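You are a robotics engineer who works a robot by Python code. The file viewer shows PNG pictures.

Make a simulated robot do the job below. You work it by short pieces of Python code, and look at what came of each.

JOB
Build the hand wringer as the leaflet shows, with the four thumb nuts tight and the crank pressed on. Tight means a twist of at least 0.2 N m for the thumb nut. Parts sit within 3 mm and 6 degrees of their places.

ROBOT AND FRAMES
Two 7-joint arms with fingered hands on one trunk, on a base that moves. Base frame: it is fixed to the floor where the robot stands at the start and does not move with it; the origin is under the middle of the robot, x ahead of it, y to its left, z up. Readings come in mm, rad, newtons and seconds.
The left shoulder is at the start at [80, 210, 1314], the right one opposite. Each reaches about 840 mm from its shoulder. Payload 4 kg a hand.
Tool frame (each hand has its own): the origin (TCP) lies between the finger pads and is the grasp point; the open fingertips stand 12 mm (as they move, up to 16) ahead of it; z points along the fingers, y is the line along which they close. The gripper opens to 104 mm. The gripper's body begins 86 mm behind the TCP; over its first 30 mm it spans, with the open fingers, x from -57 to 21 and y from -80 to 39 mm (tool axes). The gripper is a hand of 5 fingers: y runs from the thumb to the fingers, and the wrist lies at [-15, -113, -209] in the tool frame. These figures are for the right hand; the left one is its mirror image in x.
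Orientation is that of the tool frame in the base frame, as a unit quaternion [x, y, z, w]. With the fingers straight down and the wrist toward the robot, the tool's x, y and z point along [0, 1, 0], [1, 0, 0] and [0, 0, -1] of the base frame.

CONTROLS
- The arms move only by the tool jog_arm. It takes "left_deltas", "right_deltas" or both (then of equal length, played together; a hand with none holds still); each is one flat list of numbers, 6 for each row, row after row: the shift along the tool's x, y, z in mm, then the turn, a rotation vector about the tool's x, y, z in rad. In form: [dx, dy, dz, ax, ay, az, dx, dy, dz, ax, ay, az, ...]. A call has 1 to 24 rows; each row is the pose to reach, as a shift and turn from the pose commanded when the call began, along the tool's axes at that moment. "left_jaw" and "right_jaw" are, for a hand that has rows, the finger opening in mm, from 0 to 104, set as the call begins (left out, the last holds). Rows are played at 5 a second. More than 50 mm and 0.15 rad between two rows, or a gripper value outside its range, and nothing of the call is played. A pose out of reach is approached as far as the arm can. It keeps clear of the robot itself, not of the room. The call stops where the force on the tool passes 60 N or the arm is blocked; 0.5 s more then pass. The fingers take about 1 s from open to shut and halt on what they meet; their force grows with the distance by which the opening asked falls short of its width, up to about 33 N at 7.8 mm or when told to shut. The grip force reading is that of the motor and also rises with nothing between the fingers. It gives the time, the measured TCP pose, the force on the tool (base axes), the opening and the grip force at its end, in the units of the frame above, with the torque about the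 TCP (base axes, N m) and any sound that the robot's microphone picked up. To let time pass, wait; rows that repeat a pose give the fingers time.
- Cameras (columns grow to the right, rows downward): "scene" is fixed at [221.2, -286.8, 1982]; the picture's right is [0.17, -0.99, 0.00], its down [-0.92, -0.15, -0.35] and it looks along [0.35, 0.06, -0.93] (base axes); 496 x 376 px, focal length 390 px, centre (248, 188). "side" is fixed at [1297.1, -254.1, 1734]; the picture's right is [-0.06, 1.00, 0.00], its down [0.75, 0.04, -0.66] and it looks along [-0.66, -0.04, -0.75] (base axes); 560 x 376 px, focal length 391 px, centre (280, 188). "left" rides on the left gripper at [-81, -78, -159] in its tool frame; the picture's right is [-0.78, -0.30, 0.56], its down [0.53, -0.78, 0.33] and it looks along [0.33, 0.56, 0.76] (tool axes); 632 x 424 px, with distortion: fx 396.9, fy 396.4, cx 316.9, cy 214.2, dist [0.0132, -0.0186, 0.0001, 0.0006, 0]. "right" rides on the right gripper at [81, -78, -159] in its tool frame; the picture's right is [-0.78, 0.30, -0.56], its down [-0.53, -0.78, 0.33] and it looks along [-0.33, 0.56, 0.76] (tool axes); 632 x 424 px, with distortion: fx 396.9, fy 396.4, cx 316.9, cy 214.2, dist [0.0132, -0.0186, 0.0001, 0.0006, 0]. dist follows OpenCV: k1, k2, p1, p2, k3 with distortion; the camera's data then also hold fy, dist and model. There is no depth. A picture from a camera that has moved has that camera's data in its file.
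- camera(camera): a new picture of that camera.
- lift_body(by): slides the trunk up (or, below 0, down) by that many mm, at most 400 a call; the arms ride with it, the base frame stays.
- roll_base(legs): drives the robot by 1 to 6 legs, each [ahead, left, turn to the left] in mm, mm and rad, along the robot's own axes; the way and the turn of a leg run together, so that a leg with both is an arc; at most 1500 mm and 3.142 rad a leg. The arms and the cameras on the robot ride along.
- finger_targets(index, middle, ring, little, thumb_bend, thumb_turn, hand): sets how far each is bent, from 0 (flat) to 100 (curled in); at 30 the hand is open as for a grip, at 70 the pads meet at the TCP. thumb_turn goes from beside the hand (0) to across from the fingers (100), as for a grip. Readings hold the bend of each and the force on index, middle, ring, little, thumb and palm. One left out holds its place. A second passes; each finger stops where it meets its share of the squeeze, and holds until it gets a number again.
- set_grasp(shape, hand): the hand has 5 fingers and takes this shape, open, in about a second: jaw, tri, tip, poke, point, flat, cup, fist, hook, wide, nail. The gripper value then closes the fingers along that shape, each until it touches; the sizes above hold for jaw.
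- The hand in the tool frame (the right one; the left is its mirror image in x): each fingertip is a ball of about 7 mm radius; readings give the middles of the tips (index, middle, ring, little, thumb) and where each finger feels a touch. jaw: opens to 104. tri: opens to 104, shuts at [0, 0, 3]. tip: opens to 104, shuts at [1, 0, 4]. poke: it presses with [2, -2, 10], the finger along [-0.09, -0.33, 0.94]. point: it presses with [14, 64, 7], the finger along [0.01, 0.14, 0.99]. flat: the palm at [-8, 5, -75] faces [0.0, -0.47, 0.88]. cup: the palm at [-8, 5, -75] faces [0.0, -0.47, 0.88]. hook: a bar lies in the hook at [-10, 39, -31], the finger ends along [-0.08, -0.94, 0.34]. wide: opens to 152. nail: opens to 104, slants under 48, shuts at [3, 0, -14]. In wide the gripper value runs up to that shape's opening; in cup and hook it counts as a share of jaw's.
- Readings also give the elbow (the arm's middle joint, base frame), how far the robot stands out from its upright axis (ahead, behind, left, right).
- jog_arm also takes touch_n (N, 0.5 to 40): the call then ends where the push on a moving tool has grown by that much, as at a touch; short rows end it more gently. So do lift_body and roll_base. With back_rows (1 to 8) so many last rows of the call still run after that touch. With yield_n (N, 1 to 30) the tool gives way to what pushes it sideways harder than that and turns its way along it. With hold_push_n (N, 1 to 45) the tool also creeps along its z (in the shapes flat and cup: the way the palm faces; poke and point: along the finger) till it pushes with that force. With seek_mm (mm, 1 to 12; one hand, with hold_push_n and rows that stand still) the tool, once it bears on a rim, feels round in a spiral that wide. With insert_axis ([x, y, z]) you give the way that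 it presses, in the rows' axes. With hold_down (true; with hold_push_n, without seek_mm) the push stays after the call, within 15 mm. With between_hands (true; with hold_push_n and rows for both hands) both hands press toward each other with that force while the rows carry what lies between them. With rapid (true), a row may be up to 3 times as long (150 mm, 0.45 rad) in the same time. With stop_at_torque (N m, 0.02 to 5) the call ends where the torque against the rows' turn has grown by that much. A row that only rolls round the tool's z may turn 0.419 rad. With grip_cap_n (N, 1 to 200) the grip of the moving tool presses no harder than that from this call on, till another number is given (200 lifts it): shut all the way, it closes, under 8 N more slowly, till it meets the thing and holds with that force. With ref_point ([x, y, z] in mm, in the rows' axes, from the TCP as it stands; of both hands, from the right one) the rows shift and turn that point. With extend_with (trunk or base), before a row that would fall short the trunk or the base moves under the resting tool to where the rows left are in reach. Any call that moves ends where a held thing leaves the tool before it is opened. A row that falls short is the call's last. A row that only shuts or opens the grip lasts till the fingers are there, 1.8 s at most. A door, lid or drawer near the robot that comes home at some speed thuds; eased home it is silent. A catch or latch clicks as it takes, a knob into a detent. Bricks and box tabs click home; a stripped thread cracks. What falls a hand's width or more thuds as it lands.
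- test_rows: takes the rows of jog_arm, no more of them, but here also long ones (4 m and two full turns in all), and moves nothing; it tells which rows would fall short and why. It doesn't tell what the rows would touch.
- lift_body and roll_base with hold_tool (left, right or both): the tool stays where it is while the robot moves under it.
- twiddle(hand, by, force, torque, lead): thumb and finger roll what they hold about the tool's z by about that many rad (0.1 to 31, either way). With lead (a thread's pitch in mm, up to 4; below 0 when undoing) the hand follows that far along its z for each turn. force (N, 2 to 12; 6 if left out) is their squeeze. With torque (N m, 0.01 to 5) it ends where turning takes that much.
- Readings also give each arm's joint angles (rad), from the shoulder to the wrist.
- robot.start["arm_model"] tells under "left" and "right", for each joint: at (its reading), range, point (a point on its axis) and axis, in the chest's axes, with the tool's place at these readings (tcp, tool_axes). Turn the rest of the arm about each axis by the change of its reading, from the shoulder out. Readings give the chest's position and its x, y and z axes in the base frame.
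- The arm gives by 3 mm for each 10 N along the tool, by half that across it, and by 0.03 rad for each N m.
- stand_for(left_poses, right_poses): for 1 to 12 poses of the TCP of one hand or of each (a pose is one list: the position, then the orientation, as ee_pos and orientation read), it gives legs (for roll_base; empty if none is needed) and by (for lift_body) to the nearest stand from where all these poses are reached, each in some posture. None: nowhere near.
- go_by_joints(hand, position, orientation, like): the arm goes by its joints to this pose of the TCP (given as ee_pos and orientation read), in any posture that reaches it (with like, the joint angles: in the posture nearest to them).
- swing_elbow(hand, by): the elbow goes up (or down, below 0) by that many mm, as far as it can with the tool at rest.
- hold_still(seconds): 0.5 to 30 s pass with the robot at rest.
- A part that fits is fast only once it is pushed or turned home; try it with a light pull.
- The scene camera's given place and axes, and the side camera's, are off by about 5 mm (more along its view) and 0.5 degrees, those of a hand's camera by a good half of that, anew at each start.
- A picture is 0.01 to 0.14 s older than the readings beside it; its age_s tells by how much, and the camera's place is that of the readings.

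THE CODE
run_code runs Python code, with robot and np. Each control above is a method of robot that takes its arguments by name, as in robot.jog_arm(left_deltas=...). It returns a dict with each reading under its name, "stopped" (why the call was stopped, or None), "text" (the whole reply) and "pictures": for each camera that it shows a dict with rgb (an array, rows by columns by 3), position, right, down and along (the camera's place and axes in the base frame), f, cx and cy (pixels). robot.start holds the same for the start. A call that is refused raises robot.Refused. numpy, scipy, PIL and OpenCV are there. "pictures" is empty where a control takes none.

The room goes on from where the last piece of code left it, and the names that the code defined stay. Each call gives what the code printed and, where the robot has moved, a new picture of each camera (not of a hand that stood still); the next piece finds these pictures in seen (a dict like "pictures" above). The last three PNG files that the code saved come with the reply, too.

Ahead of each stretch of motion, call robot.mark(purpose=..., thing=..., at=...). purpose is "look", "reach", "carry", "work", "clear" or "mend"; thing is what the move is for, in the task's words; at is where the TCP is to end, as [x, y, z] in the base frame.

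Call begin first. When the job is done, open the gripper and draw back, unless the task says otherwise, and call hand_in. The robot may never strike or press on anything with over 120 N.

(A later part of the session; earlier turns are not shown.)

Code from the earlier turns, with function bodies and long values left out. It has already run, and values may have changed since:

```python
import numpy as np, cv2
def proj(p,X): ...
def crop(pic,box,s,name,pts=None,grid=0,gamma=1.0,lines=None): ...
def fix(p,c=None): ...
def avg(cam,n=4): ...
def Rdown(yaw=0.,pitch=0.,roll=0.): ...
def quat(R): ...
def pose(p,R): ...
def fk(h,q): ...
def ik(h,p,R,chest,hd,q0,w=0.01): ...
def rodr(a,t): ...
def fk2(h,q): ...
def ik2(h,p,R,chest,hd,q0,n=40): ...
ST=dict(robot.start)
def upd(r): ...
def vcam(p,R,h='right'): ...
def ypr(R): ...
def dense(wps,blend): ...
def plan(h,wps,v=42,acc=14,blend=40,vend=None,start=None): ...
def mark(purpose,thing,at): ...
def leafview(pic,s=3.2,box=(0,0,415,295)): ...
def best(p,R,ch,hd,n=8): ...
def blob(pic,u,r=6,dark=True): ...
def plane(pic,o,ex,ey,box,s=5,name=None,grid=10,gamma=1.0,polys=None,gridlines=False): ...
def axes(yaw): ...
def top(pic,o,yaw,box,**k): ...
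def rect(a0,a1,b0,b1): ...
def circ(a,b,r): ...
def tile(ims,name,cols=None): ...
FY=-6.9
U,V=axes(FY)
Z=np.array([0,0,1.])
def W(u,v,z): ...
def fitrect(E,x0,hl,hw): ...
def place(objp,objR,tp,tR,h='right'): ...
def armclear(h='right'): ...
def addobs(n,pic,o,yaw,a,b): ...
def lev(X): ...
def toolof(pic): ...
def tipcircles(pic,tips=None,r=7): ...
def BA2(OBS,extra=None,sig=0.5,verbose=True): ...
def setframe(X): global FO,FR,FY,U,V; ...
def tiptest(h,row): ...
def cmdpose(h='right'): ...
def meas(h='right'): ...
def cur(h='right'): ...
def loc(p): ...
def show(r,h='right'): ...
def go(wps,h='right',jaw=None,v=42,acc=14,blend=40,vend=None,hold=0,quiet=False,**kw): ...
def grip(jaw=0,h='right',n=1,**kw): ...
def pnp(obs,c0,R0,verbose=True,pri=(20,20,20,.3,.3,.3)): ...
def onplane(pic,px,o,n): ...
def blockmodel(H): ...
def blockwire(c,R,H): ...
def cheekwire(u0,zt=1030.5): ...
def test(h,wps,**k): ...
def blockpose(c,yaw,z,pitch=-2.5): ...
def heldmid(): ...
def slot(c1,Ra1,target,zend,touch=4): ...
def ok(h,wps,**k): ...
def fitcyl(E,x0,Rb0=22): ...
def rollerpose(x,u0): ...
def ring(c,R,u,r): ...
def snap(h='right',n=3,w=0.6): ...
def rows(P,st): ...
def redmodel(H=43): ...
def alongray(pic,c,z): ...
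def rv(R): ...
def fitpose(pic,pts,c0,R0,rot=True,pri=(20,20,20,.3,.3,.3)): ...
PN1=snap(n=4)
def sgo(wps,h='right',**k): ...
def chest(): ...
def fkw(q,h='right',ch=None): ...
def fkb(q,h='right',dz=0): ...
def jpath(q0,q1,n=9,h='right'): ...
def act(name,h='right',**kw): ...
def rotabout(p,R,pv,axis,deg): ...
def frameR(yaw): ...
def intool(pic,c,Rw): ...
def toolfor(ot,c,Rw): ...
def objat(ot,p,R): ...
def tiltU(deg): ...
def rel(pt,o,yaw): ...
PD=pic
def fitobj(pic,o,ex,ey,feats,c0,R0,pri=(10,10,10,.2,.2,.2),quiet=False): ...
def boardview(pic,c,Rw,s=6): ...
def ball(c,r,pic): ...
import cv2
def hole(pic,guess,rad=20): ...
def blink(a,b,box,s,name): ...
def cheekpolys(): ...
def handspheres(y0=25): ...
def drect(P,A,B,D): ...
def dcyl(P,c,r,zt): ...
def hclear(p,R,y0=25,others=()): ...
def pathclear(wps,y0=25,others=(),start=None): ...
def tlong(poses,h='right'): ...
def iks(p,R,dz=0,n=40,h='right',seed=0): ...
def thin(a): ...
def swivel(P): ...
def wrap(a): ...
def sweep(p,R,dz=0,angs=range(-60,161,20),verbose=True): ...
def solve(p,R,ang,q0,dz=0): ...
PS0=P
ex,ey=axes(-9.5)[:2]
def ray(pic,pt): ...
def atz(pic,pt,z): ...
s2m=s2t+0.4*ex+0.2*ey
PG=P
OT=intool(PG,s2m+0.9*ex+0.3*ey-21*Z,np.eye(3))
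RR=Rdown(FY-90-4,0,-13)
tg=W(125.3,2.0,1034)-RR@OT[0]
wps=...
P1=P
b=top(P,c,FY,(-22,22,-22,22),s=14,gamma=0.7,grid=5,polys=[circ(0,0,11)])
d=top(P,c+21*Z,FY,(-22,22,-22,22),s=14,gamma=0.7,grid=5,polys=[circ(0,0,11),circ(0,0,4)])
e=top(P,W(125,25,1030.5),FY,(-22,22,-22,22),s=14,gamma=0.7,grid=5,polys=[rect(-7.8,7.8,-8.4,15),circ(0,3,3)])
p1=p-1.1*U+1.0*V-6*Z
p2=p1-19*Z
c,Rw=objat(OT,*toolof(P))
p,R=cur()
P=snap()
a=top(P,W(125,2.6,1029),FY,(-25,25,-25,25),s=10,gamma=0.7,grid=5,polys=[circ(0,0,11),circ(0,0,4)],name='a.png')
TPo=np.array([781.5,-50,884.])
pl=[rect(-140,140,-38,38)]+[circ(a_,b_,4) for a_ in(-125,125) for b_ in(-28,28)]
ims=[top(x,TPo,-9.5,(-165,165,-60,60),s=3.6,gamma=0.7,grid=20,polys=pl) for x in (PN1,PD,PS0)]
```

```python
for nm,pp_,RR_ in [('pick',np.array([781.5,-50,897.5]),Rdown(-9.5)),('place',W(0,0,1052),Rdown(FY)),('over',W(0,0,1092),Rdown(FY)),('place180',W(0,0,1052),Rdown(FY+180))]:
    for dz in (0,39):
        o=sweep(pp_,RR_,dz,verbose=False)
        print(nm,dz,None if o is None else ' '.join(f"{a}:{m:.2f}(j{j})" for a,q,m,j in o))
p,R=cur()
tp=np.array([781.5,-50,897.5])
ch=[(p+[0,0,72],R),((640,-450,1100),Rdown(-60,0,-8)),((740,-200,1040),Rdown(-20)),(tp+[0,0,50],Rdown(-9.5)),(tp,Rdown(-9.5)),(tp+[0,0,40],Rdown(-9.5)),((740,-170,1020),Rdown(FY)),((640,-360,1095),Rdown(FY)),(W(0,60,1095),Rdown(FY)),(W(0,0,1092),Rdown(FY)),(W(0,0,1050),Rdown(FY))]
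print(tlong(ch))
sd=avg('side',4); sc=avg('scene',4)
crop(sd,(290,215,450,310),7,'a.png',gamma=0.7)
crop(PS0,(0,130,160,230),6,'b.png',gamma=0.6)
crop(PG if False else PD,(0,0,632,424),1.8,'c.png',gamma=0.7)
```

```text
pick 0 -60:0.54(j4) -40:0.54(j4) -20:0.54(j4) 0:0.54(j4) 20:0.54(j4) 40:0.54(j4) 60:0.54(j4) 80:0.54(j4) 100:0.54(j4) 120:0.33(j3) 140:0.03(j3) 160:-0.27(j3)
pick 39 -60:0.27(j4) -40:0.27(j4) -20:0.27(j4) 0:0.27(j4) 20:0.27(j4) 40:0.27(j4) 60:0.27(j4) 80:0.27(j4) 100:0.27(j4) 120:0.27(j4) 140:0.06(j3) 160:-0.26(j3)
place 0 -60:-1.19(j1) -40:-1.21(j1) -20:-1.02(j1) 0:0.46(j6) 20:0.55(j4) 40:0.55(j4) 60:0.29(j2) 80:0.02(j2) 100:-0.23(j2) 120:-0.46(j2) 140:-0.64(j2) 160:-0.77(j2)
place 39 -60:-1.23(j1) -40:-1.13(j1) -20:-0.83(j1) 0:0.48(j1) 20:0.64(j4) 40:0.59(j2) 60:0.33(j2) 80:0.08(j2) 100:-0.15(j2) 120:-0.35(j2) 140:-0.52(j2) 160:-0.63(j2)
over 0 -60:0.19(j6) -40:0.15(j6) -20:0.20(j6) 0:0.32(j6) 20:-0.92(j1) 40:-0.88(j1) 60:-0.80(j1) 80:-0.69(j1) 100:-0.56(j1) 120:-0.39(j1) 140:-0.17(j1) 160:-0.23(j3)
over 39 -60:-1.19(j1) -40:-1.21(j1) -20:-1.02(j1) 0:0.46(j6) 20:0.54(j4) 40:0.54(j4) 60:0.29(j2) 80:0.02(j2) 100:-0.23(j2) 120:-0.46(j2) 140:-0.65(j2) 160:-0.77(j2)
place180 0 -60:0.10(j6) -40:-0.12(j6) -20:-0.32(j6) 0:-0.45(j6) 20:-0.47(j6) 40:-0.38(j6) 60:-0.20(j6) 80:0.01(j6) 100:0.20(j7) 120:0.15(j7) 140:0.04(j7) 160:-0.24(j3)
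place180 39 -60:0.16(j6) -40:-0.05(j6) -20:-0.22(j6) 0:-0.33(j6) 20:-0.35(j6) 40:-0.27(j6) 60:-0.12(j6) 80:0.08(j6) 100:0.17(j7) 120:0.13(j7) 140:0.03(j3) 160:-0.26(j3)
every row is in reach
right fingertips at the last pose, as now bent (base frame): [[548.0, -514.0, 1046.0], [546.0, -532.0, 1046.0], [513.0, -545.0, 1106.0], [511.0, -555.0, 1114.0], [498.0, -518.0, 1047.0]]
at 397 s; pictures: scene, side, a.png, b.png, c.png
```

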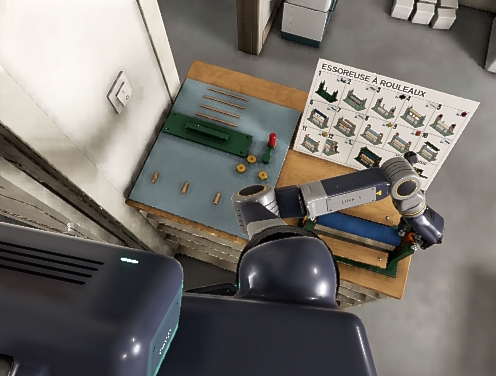

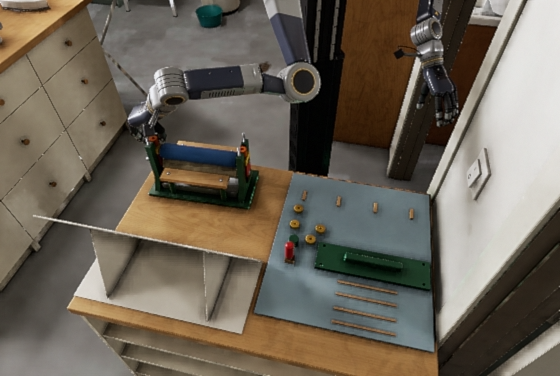

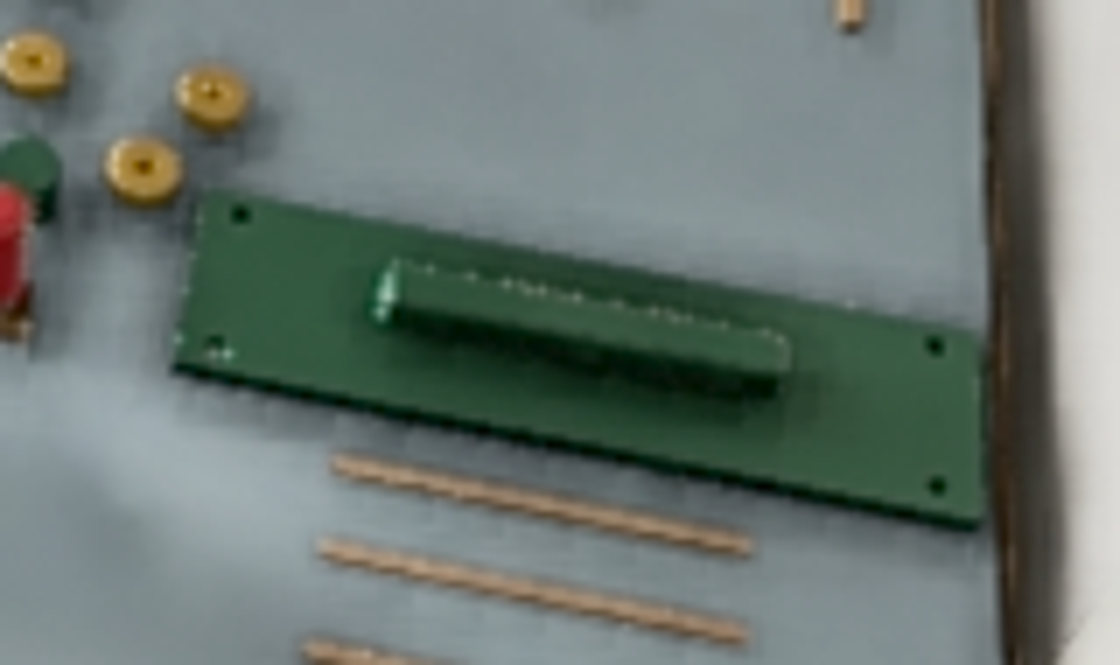

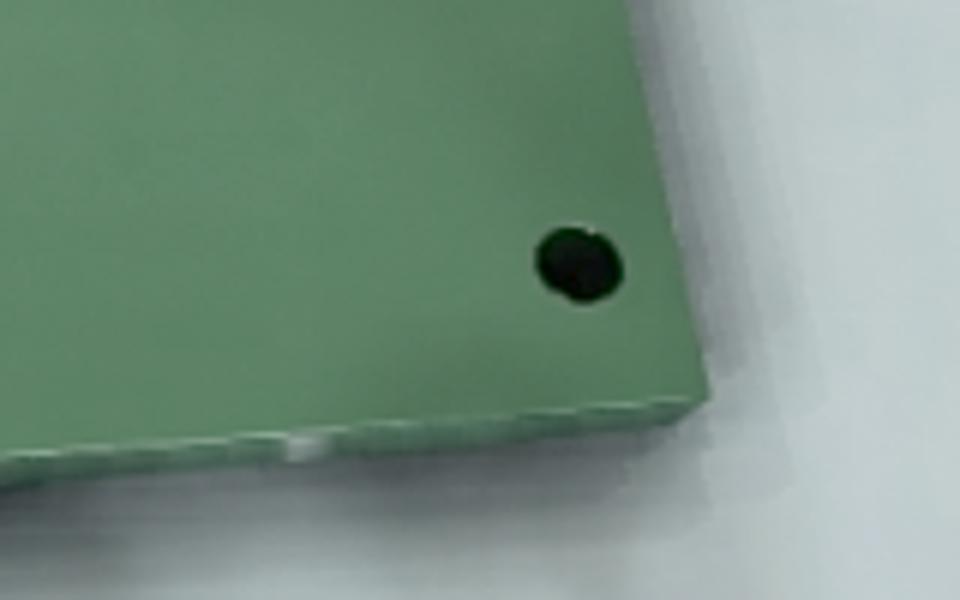

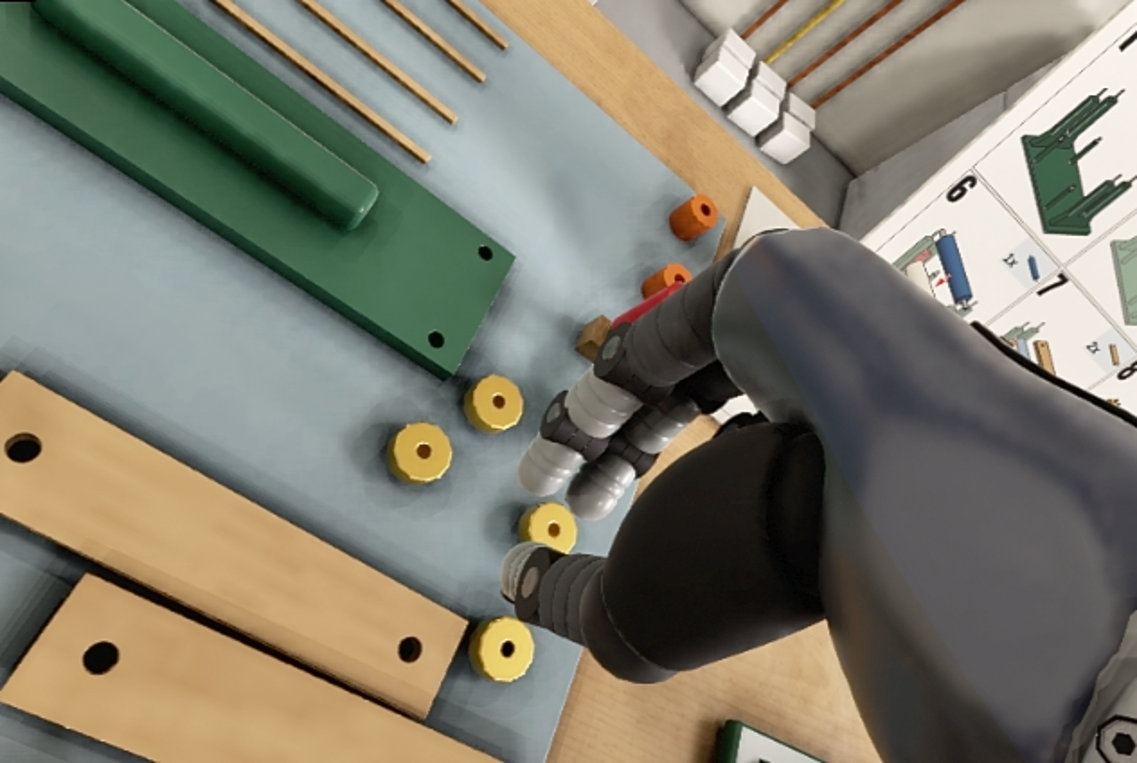

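```python
p,R=cur()
RT=Rdown(-9.5)
tp=np.array([781.3,-50.4,897.5])
mark('reach','top plate',tp)
wps=[(p+[0,0,72],R,22),(np.array([600,-500,1102.]),Rdown(-75,0,-9)),(np.array([735,-210,1050.]),Rdown(-25,0,-2)),(tp+[0,-6,85],RT,30),(tp+[0,0,42],RT)]
print(pathclear(wps))
r=sgo(wps,jaw=40)
P=snap(); PT0=P
top(P,TPo,-9.5,(-165,35,-60,60),s=6,gamma=0.7,grid=10,polys=pl+[rect(-70,70,-8,8)],name='a.png')
print(ST['right_joint angles'],ST['chest position'])
```

```text
[array([200., 382.]), array([216., 307.]), array([138.,  97.]), array([146.,  94.]), array([232., 147.])]
t 402.0 | cmd [781.3 -50.4 939.5] loc [-497.12  202.25  939.5 ] ypr [-9.5  0.   0. ] read-cmd [ 0.1 -0.2 -0.6] [-0.07  0.09 -0.07] 
    F [0.4, -0.8, -0.3] T [-0.04, 0.02, 0.01] w 39.3 ff [0.1, 0.0, 0.0, 0.1, 0.0, 0.0] elbow [384.7, -138.4, 1207.9]
    pic-cmd [-0.77 -0.45  0.47] [-0.03 -0.08 -0.04]
[-0.674, 0.778, 1.018, 0.787, -1.096, -0.798, 0.744] [148.7, -150.8, 1426.2]
at 402 s; pictures: scene, right, side, a.png
```

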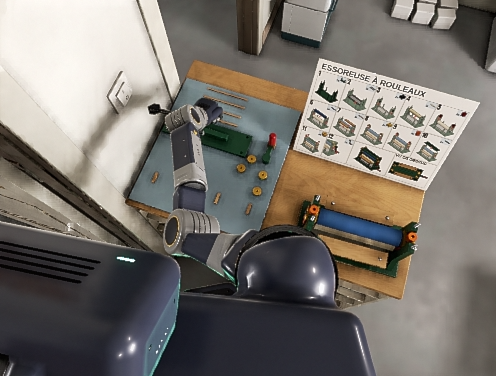

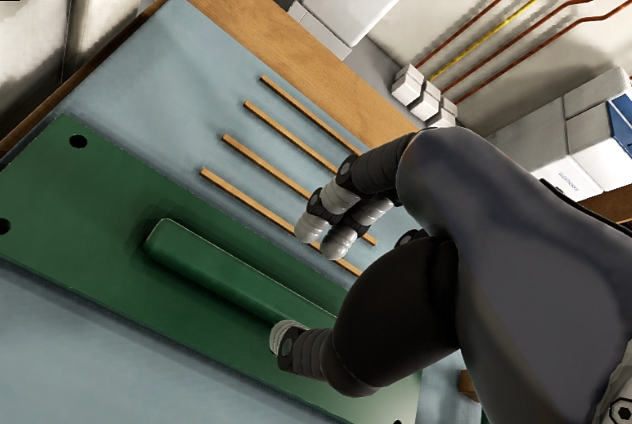

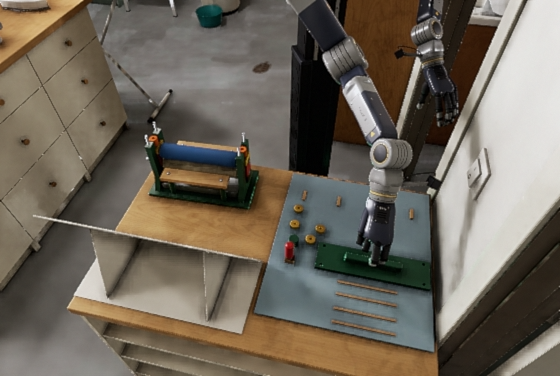

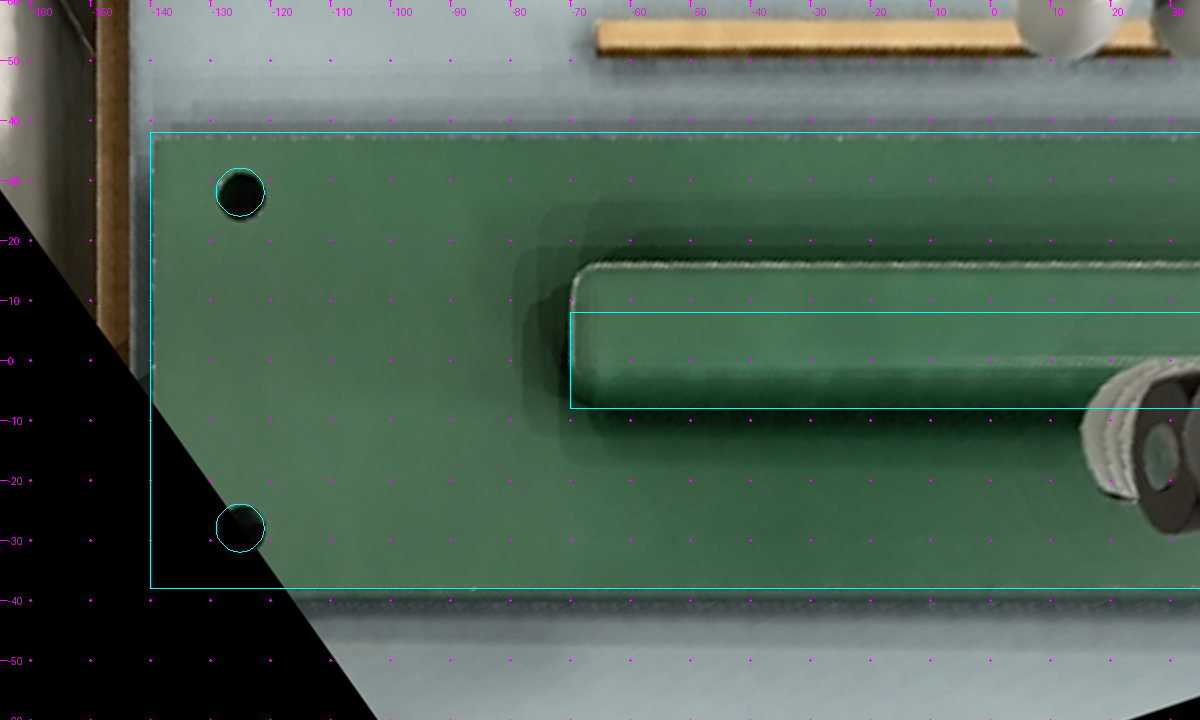

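```python
p,R=cur(); off=toolof(PT0)[0]-p; off[2]=0
TC=TPo-0.5*ey+0.2*ex
g=np.array([TC[0],TC[1],897.3])-off-RT@np.array([-0.3,0,0])
r=sgo([(g+[0,0,16],R,8),(g,R)],v=14,acc=7,touch_n=5)
if not r['stopped']:
    r=grip(0,grip_cap_n=22,n=2)
P=snap(); PG=P
top(P,TPo,-9.5,(-165,35,-60,60),s=6,gamma=0.7,grid=10,polys=pl+[rect(-70,70,-8,8)],name='a.png')
crop(P,(200,180,420,380),4,'b.png',gamma=0.7)
```

```text
t 404.0 | cmd [781.49 -49.55 897.3 ] loc [-497.99  202.33  897.3 ] ypr [-9.5  0.   0. ] read-cmd [-0.39 -1.35 -0.7 ] [-0.07  0.09 -0.07] 
    F [-0.2, 0.5, 0.7] T [0.0, -0.03, 0.01] w 39.3 ff [0.0, 0.0, 0.0, 0.0, 0.0, 0.1] elbow [400.0, -147.7, 1204.7]
t 406.5 | cmd [781.49 -49.55 897.3 ] loc [-497.99  202.33  897.3 ] ypr [-9.5  0.   0. ] read-cmd [-0.09 -0.15 -1.1 ] [ 0.07 -0.09 -0.07] 
    F [-1.0, 0.7, 0.3] T [0.01, -0.02, -0.01] w 15.1 ff [11.1, 8.4, 0.0, 0.0, 19.6, 0.0] elbow [401.0, -151.6, 1203.4]
    tips [[7.6, 15.4, 4.2], [-8.8, 16.8, 3.5], [-25.1, -6.9, -62.4], [-36.1, -7.1, -68.1], [0.2, -10.9, 2.0]] [63.0, 64.0, 100.0, 100.0, 66.0, 100.0]
    pic-cmd [-1.64  0.61 -0.19] [ 0.12 -0.16 -0.04]
at 406 s; pictures: scene, right, side, a.png, b.png
```

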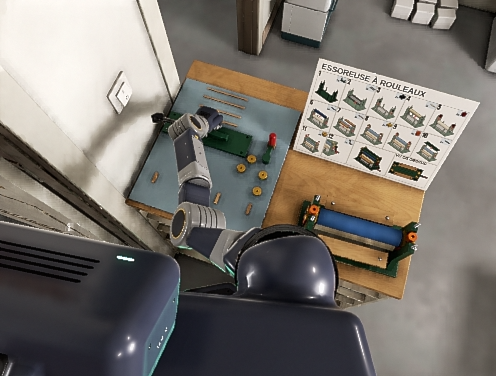

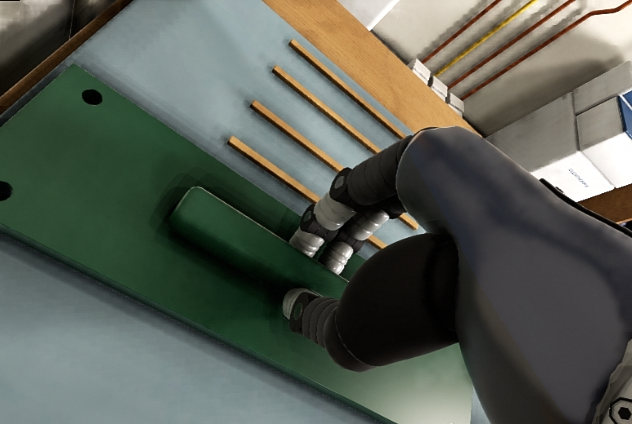

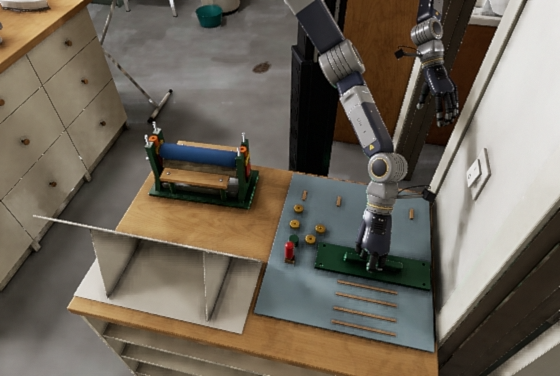

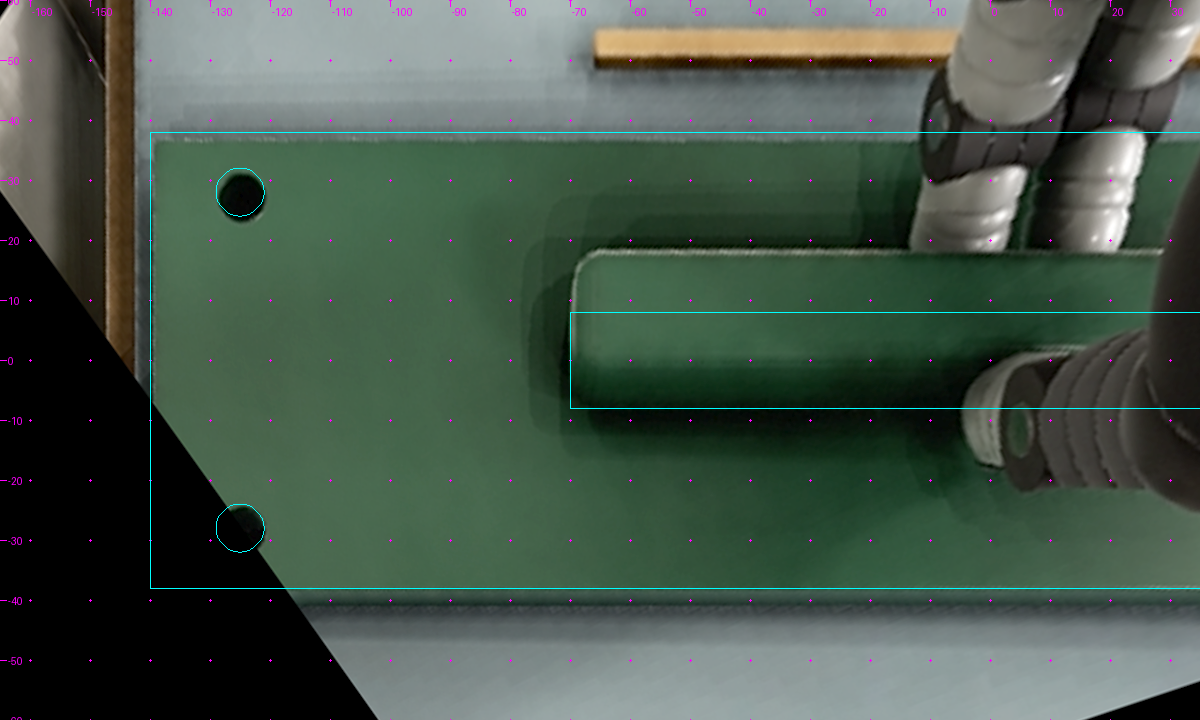

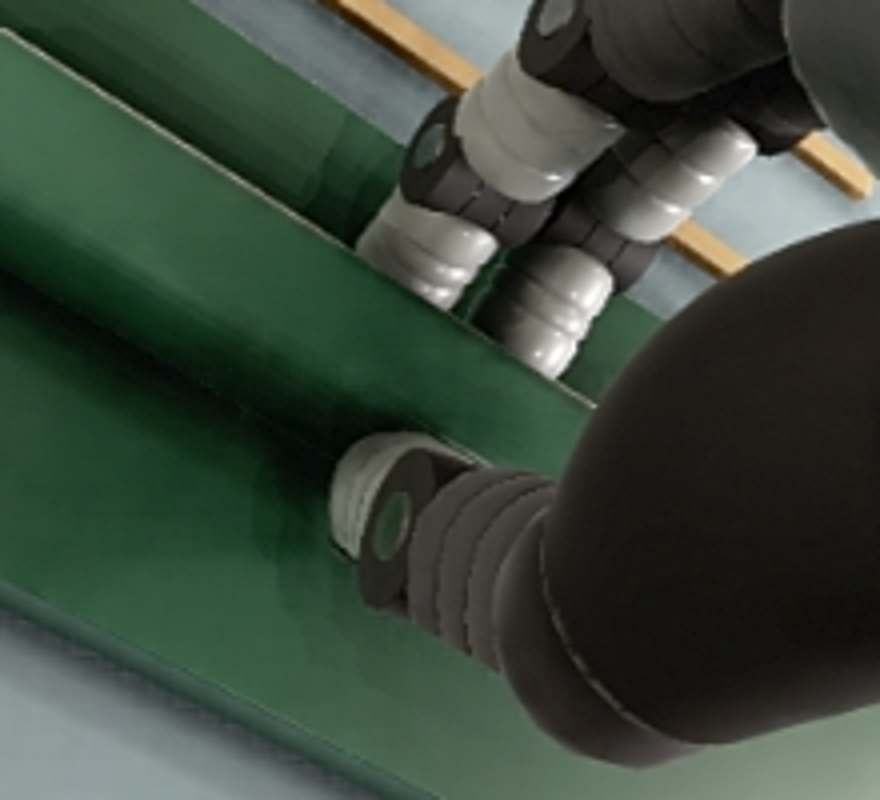

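```python
p,R=cur()
RF=Rdown(FY)
mark('carry','top plate',W(0,0,1052))
r=sgo([(p+[0,0,16],R,6),(p+[-4,-10,34],RF)],v=12,acc=6,hold=2)
print(ST.get('right_mean force'))
P=snap(); PL=P
blink(PG,P,(0,40,480,424),2.4,'c.png')
```

```text
t 408.1 | cmd [777.49 -59.55 931.3 ] loc [-487.59  199.52  931.3 ] ypr [-6.7  0.   0. ] read-cmd [0.11 0.25 0.2 ] [-0.16  0.01  0.17] 
    F [-0.4, 0.4, -7.7] T [-0.02, 0.02, -0.01] w 15.0 ff [10.3, 8.4, 0.1, 0.1, 18.6, 0.0] elbow [375.8, -145.8, 1198.8]
[-0.19, -0.48, -7.91]
    pic-cmd [-1.27 -0.35  0.89] [ 0.06 -0.05  0.12]
at 408 s; pictures: scene, right, side, c.png
```

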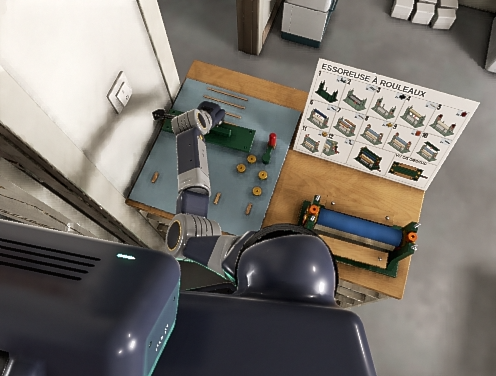

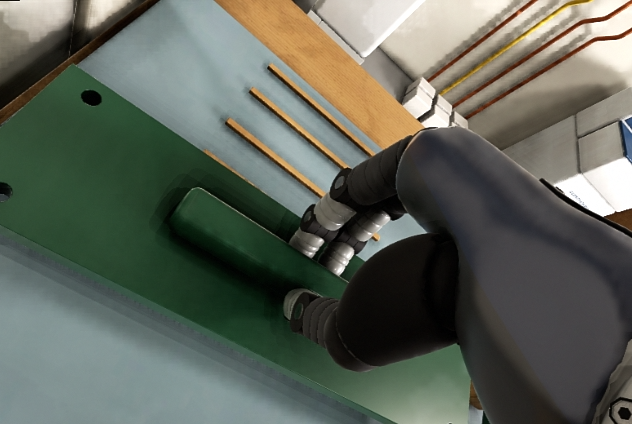

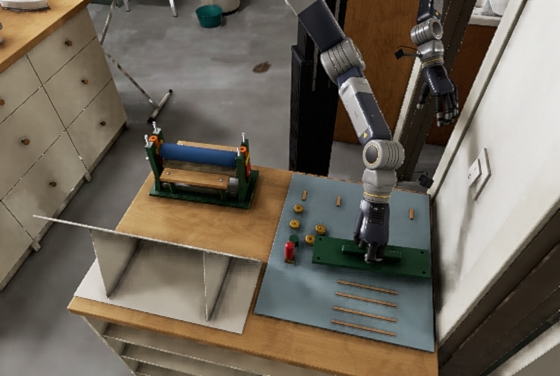

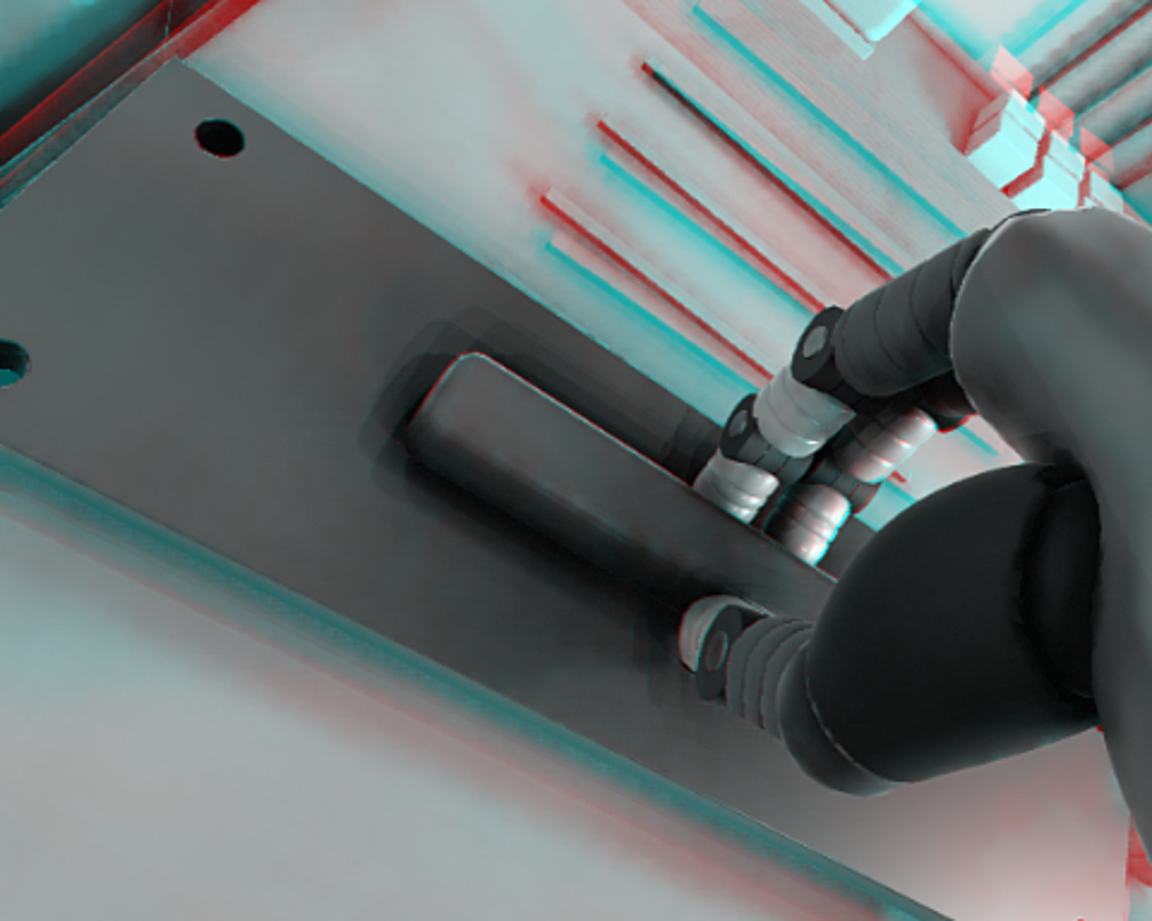

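```python
p,R=cur()
Rp=np.array([ex,ey,Z]).T
OT=intool(PG,TPo-0.8*ey+0.3*ex,Rp); print(OT[0])
wps=[(np.array([715,-100,975.]),RF),(W(-345,50,1085),RF),(W(-270,42,1100),RF),(W(-40,36,1098),RF)]
print(ok('right',wps,v=26,acc=6))
r=sgo(wps,v=26,acc=6,blend=50)
P=snap(); P1=P
blink(PL,P,(0,40,480,424),2.2,'c.png')
c,Rw=objat(OT,*toolof(P)); print(loc(c),np.degrees(np.arctan2(-Rw[0,1]*-1,Rw[1,1]*-1)),Rw.round(4))
a=top(P,W(-125,0,1060.5),FY,(-25,25,-55,5),s=10,gamma=0.6,grid=5,polys=[circ(0,-28,3)])
b=top(P,W(-125,0,1030.5),FY,(-25,25,-55,5),s=10,gamma=0.6,grid=5,polys=cheekpolys()+[circ(0,-28,3)])
tile([a,b],'a.png')
print(ST['right_joint angles'],armclear())
```

```text
[-0.96  0.31 13.18]
(25, 'every row is in reach')
t 415.2 | cmd [ 563.2  -485.17 1098.  ] loc [ -40.   36. 1098.] ypr [-6.7  0.   0. ] read-cmd [ 0.1  -0.33 -0.1 ] [0.   0.   0.17] 
    F [0.1, 0.0, -8.5] T [0.02, 0.03, 0.02] w 14.2 ff [9.9, 8.7, 0.0, 0.0, 18.2, 0.1] elbow [278.1, -313.0, 1126.5]
    pic-cmd [-0.98 -0.08  1.63] [ 0.12 -0.07  0.2 ]
[ -38.94   35.74 1085.79] 83.46512117854911 [[-0.11  0.99  0.  ]
 [-0.99 -0.11  0.  ]
 [ 0.   -0.    1.  ]]
[-1.061, -0.033, 2.22, 2.131, 0.419, -1.614, -0.552] (array([ 277., -316., 1126.]), array([ 446., -486., 1308.]), 215)
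at 415 s; pictures: scene, right, side, c.png, a.png
```

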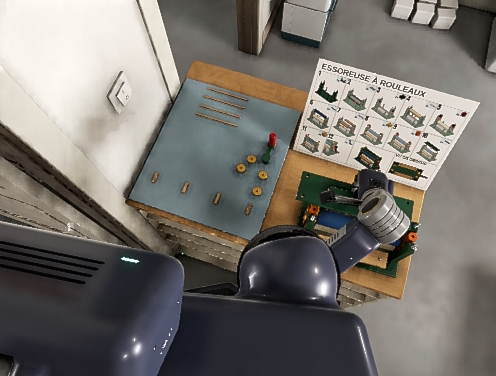

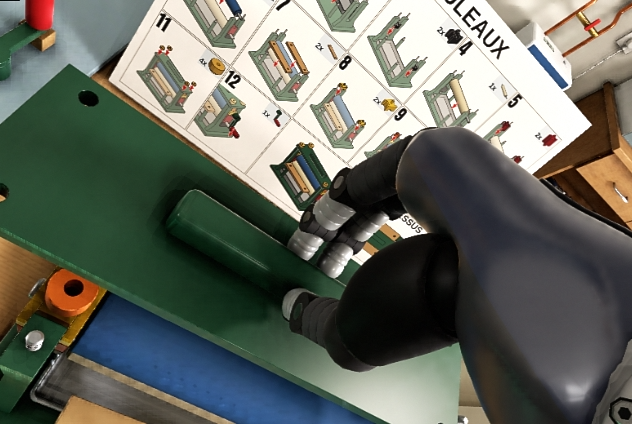

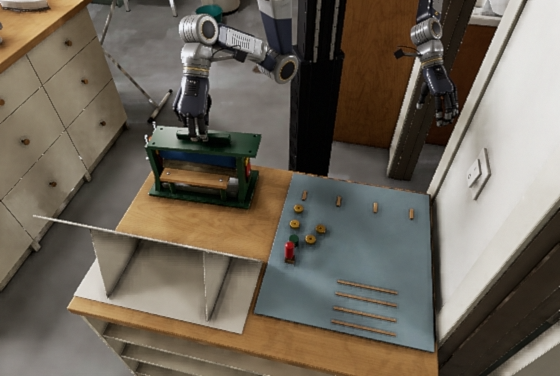

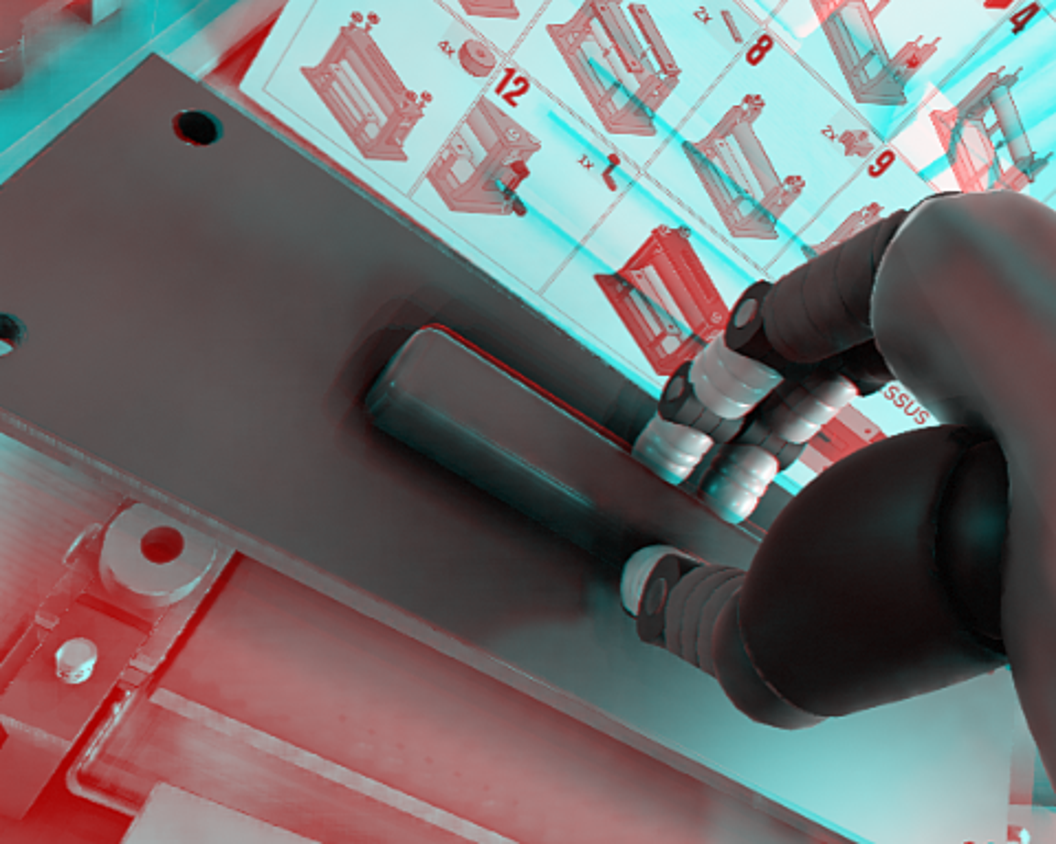

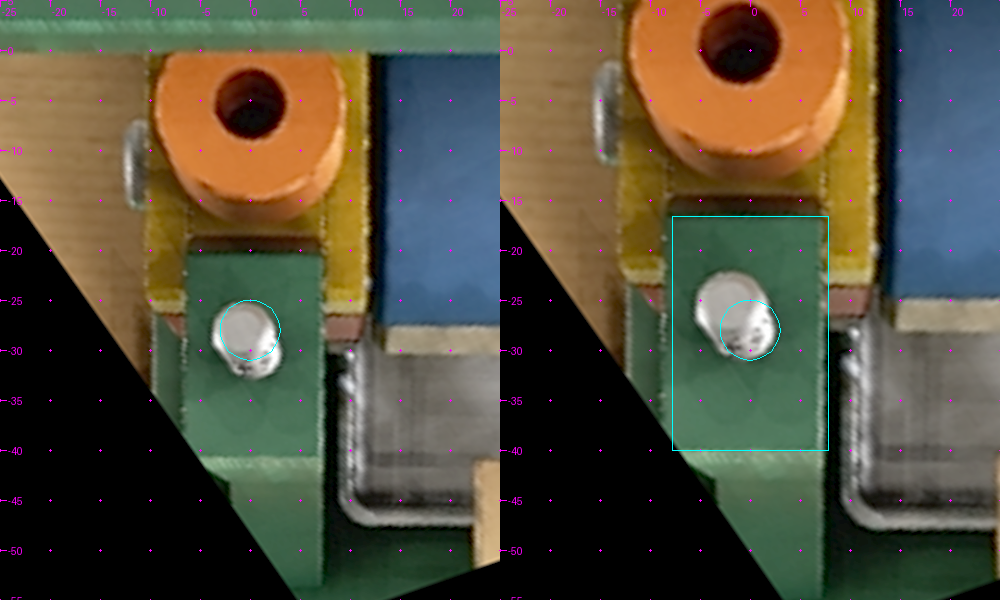

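```python
cP,RP=objat(OT,*toolof(P1))
cL,RL_=objat(OT,*toolof(PG))
pl2=pl+[rect(-70,70,-8,8)]
a=plane(PG,cL,RL_[:,0],RL_[:,1],(-150,150,-50,50),s=4.4,gamma=0.6,grid=10,polys=pl2)
b=plane(P1,cP,RP[:,0],RP[:,1],(-150,150,-50,50),s=4.4,gamma=0.6,grid=10,polys=pl2)
tile([a,b],'a.png',cols=1)
ims=[]
for pic,c_,R_ in ((PG,cL,RL_),(P1,cP,RP)):
    ims+= [plane(pic,c_,R_[:,0],R_[:,1],bx,s=11,gamma=0.6,grid=5,polys=pl2) for bx in ((-145,-115,15,45),(-135,-105,-45,-15),(-80,-50,-5,25),(5,35,-52,-22))]
tile(ims,'b.png',cols=4)
top(P1,W(0,0,988),FY,(-150,30,-70,10),s=7,gamma=0.6,grid=10,name='c.png',polys=[rect(-110,110,-21.5,21.5)])
```

```text
at 415 s; pictures: a.png, b.png, c.png
```

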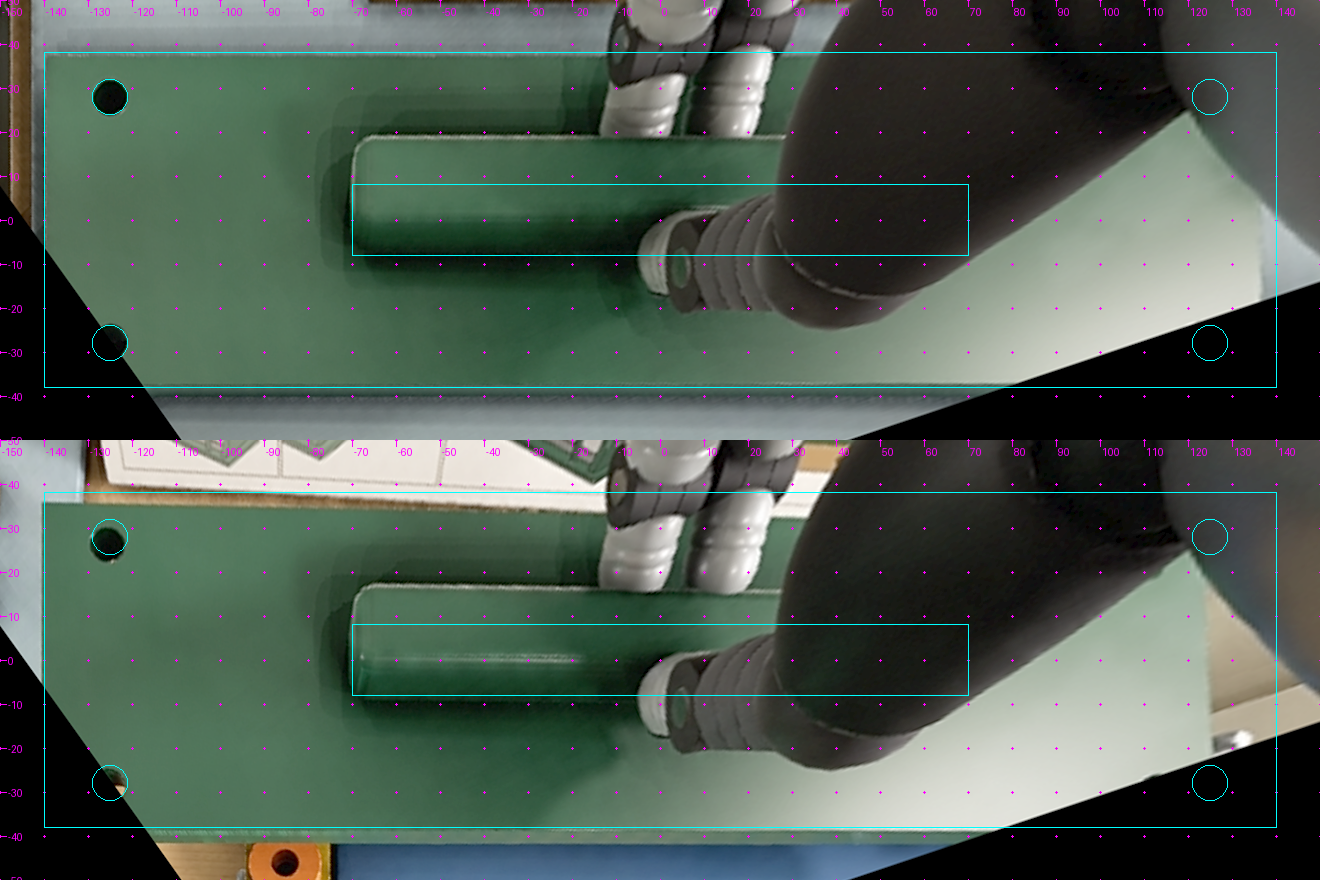

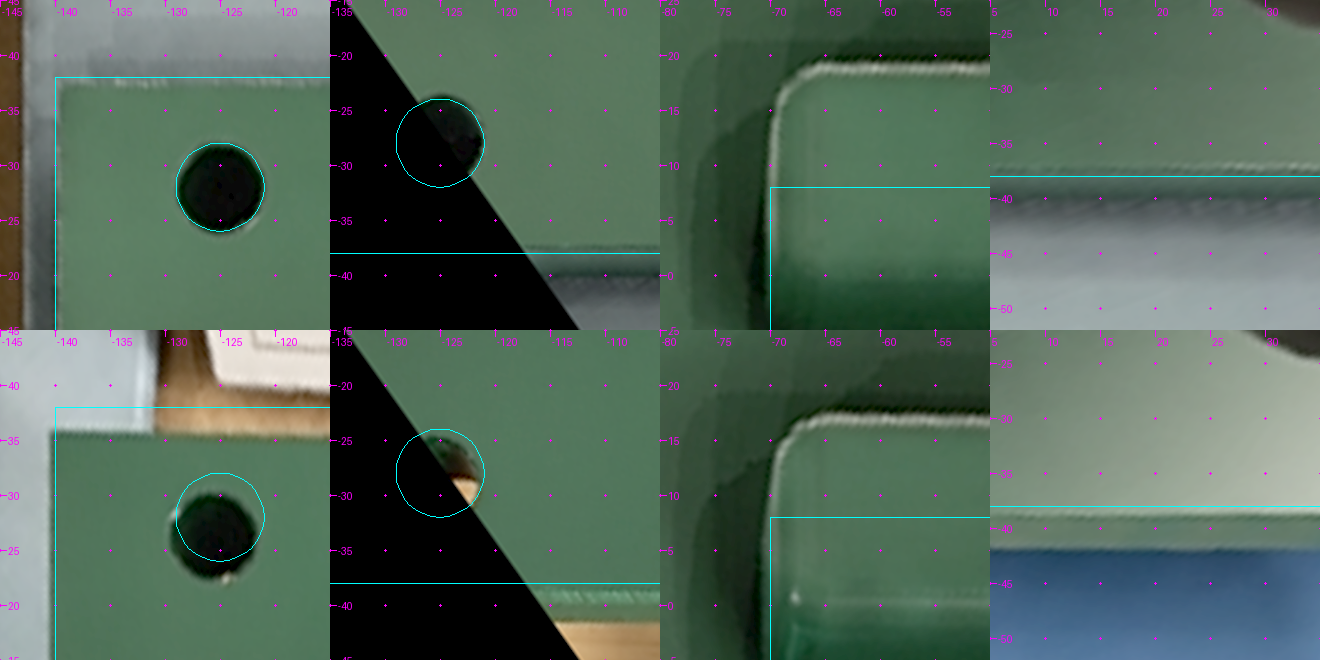

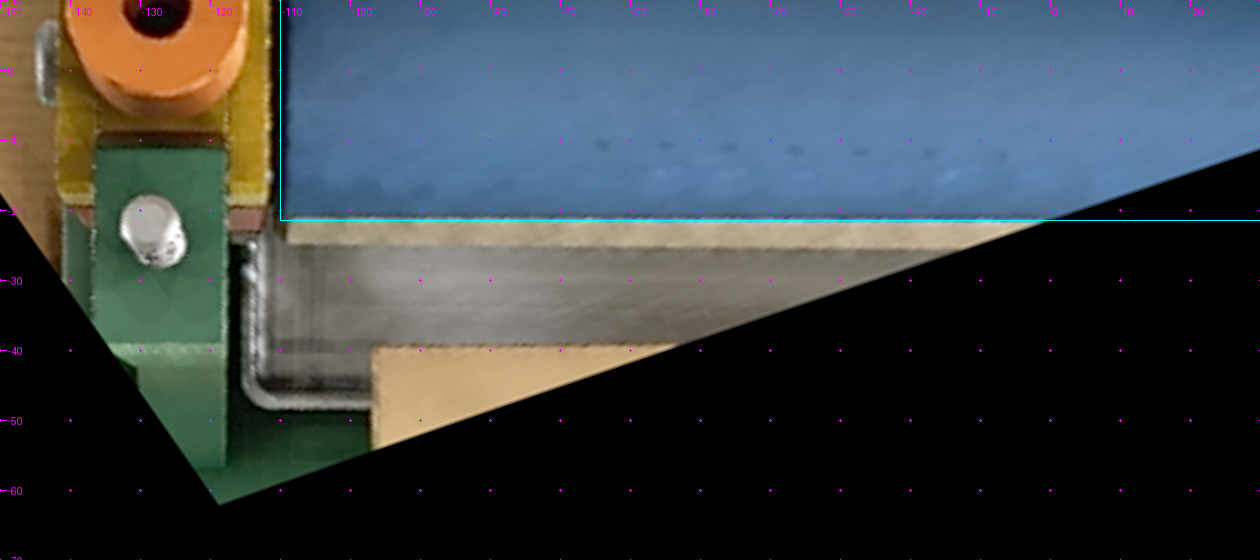

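```python
def prof(pic,o,e1,e2,pt,dirn,half=4,wid=4):
    "grey profile across an edge on a plane"
    pf=fix(pic); d=np.array(dirn,float); t=np.array([-d[1],d[0]])
    s=np.arange(-half,half+.01,.1); w=np.linspace(-wid,wid,17)
    xy=np.array(pt)[None,None]+s[:,None,None]*d+w[None,:,None]*t
    X=o+xy[...,0:1]*e1+xy[...,1:2]*e2
    px=proj(pf,X.reshape(-1,3)).reshape(len(s),len(w),2).astype('float32')
    im=cv2.remap(pic['rgb'].astype('float32'),px[...,0],px[...,1],cv2.INTER_CUBIC)
    return s,im.mean(1)
def edge(pic,o,e1,e2,pt,dirn,half=2.5,wid=4,peak=False):
    s,c=prof(pic,o,e1,e2,pt,dirn,half,wid)
    from scipy.ndimage import gaussian_filter1d as gf
    g=gf(c.mean(1),2) if peak else np.linalg.norm(gf(c,3,axis=0,order=1),axis=1)
    return np.array(pt)+s[g.argmax()]*np.array(dirn)
A=(PG,cL,RL_[:,0],RL_[:,1]); B=(P1,cP,RP[:,0],RP[:,1])
print('far',[ (edge(*A,(u,37.3),(0,1),1.5).round(2),edge(*B,(u,35.7-(u+135)*0.021),(0,1),1.5).round(2)) for u in(-133,-100,-70,-30)])
print('nearB',[ (edge(*A,(u,-39.8),(0,1),1.2).round(2),edge(*B,(u,-41.6),(0,1),1.2).round(2)) for u in(-105,-60,-20,20,55)])
print('nearT',[ (edge(*A,(u,-37.3),(0,1),1.2,peak=True).round(2),edge(*B,(u,-38.6),(0,1),1.2,peak=True).round(2)) for u in(-105,-60,-20,20,55)])
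print('hand',[ (edge(*A,(u,19),(0,1),1.5,peak=True).round(2),edge(*B,(u,16.5),(0,1),1.5,peak=True).round(2)) for u in(-58,-40,-20)])
print('left',[ (edge(*A,(-139.5,v),(1,0),1.5).round(2),edge(*B,(-140.4,v),(1,0),1.5).round(2)) for v in(5,18,30)])
print('right',[ (edge(*A,(137,v),(1,0),3,3).round(2),edge(*B,(124.5,v),(1,0),3,3).round(2)) for v in(-10,-2)])
print('blue',[edge(P1,W(0,0,988),U,V,(u,-21),(0,1),1.5).round(2) for u in(-100,-70,-40,-15)])
print('cream',[edge(P1,W(0,0,988),U,V,(u,-25.2),(0,1),1.5).round(2) for u in(-100,-70,-40,-25)])
```

```text
far [(array([-133. ,   37.2]), array([-133.  ,   35.86])), (array([-100. ,   37.5]), array([-100.  ,   35.17])), (array([-70. ,  37.4]), array([-70.  ,  34.44])), (array([-30. ,  37.5]), array([-30. ,  34.6]))]
nearB [(array([-105. ,  -39.2]), array([-105. ,  -41.6])), (array([-60. , -40.2]), array([-60. , -41.7])), (array([-20. , -39.1]), array([-20. , -41.7])), (array([ 20. , -40.3]), array([ 20. , -41.8])), (array([ 55. , -40.2]), array([ 55. , -41.7]))]
nearT [(array([-105. ,  -36.7]), array([-105. ,  -39.1])), (array([-60. , -37.9]), array([-60. , -39.4])), (array([-20. , -37.9]), array([-20. , -38.6])), (array([ 20. , -36.8]), array([ 20. , -38.1])), (array([ 55. , -36.3]), array([ 55., -38.]))]
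hand [(array([-58. ,  18.8]), array([-58. ,  16.8])), (array([-40. ,  18.8]), array([-40. ,  16.6])), (array([-20. ,  18.8]), array([-20. ,  16.3]))]
left [(array([-140.,    5.]), array([-140.8,    5. ])), (array([-140.1,   18. ]), array([-140.8,   18. ])), (array([-140.1,   30. ]), array([-140.8,   30. ]))]
right [(array([136., -10.]), array([124.5, -10. ])), (array([136.8,  -2. ]), array([124.,  -2.]))]
blue [array([-100.,  -21.]), array([-70. , -21.2]), array([-40. , -21.3]), array([-15. , -21.4])]
cream [array([-100. ,  -24.8]), array([-70. , -25.1]), array([-40. , -25.2]), array([-25. , -25.4])]
at 415 s; pictures: none, as the robot has not moved
```

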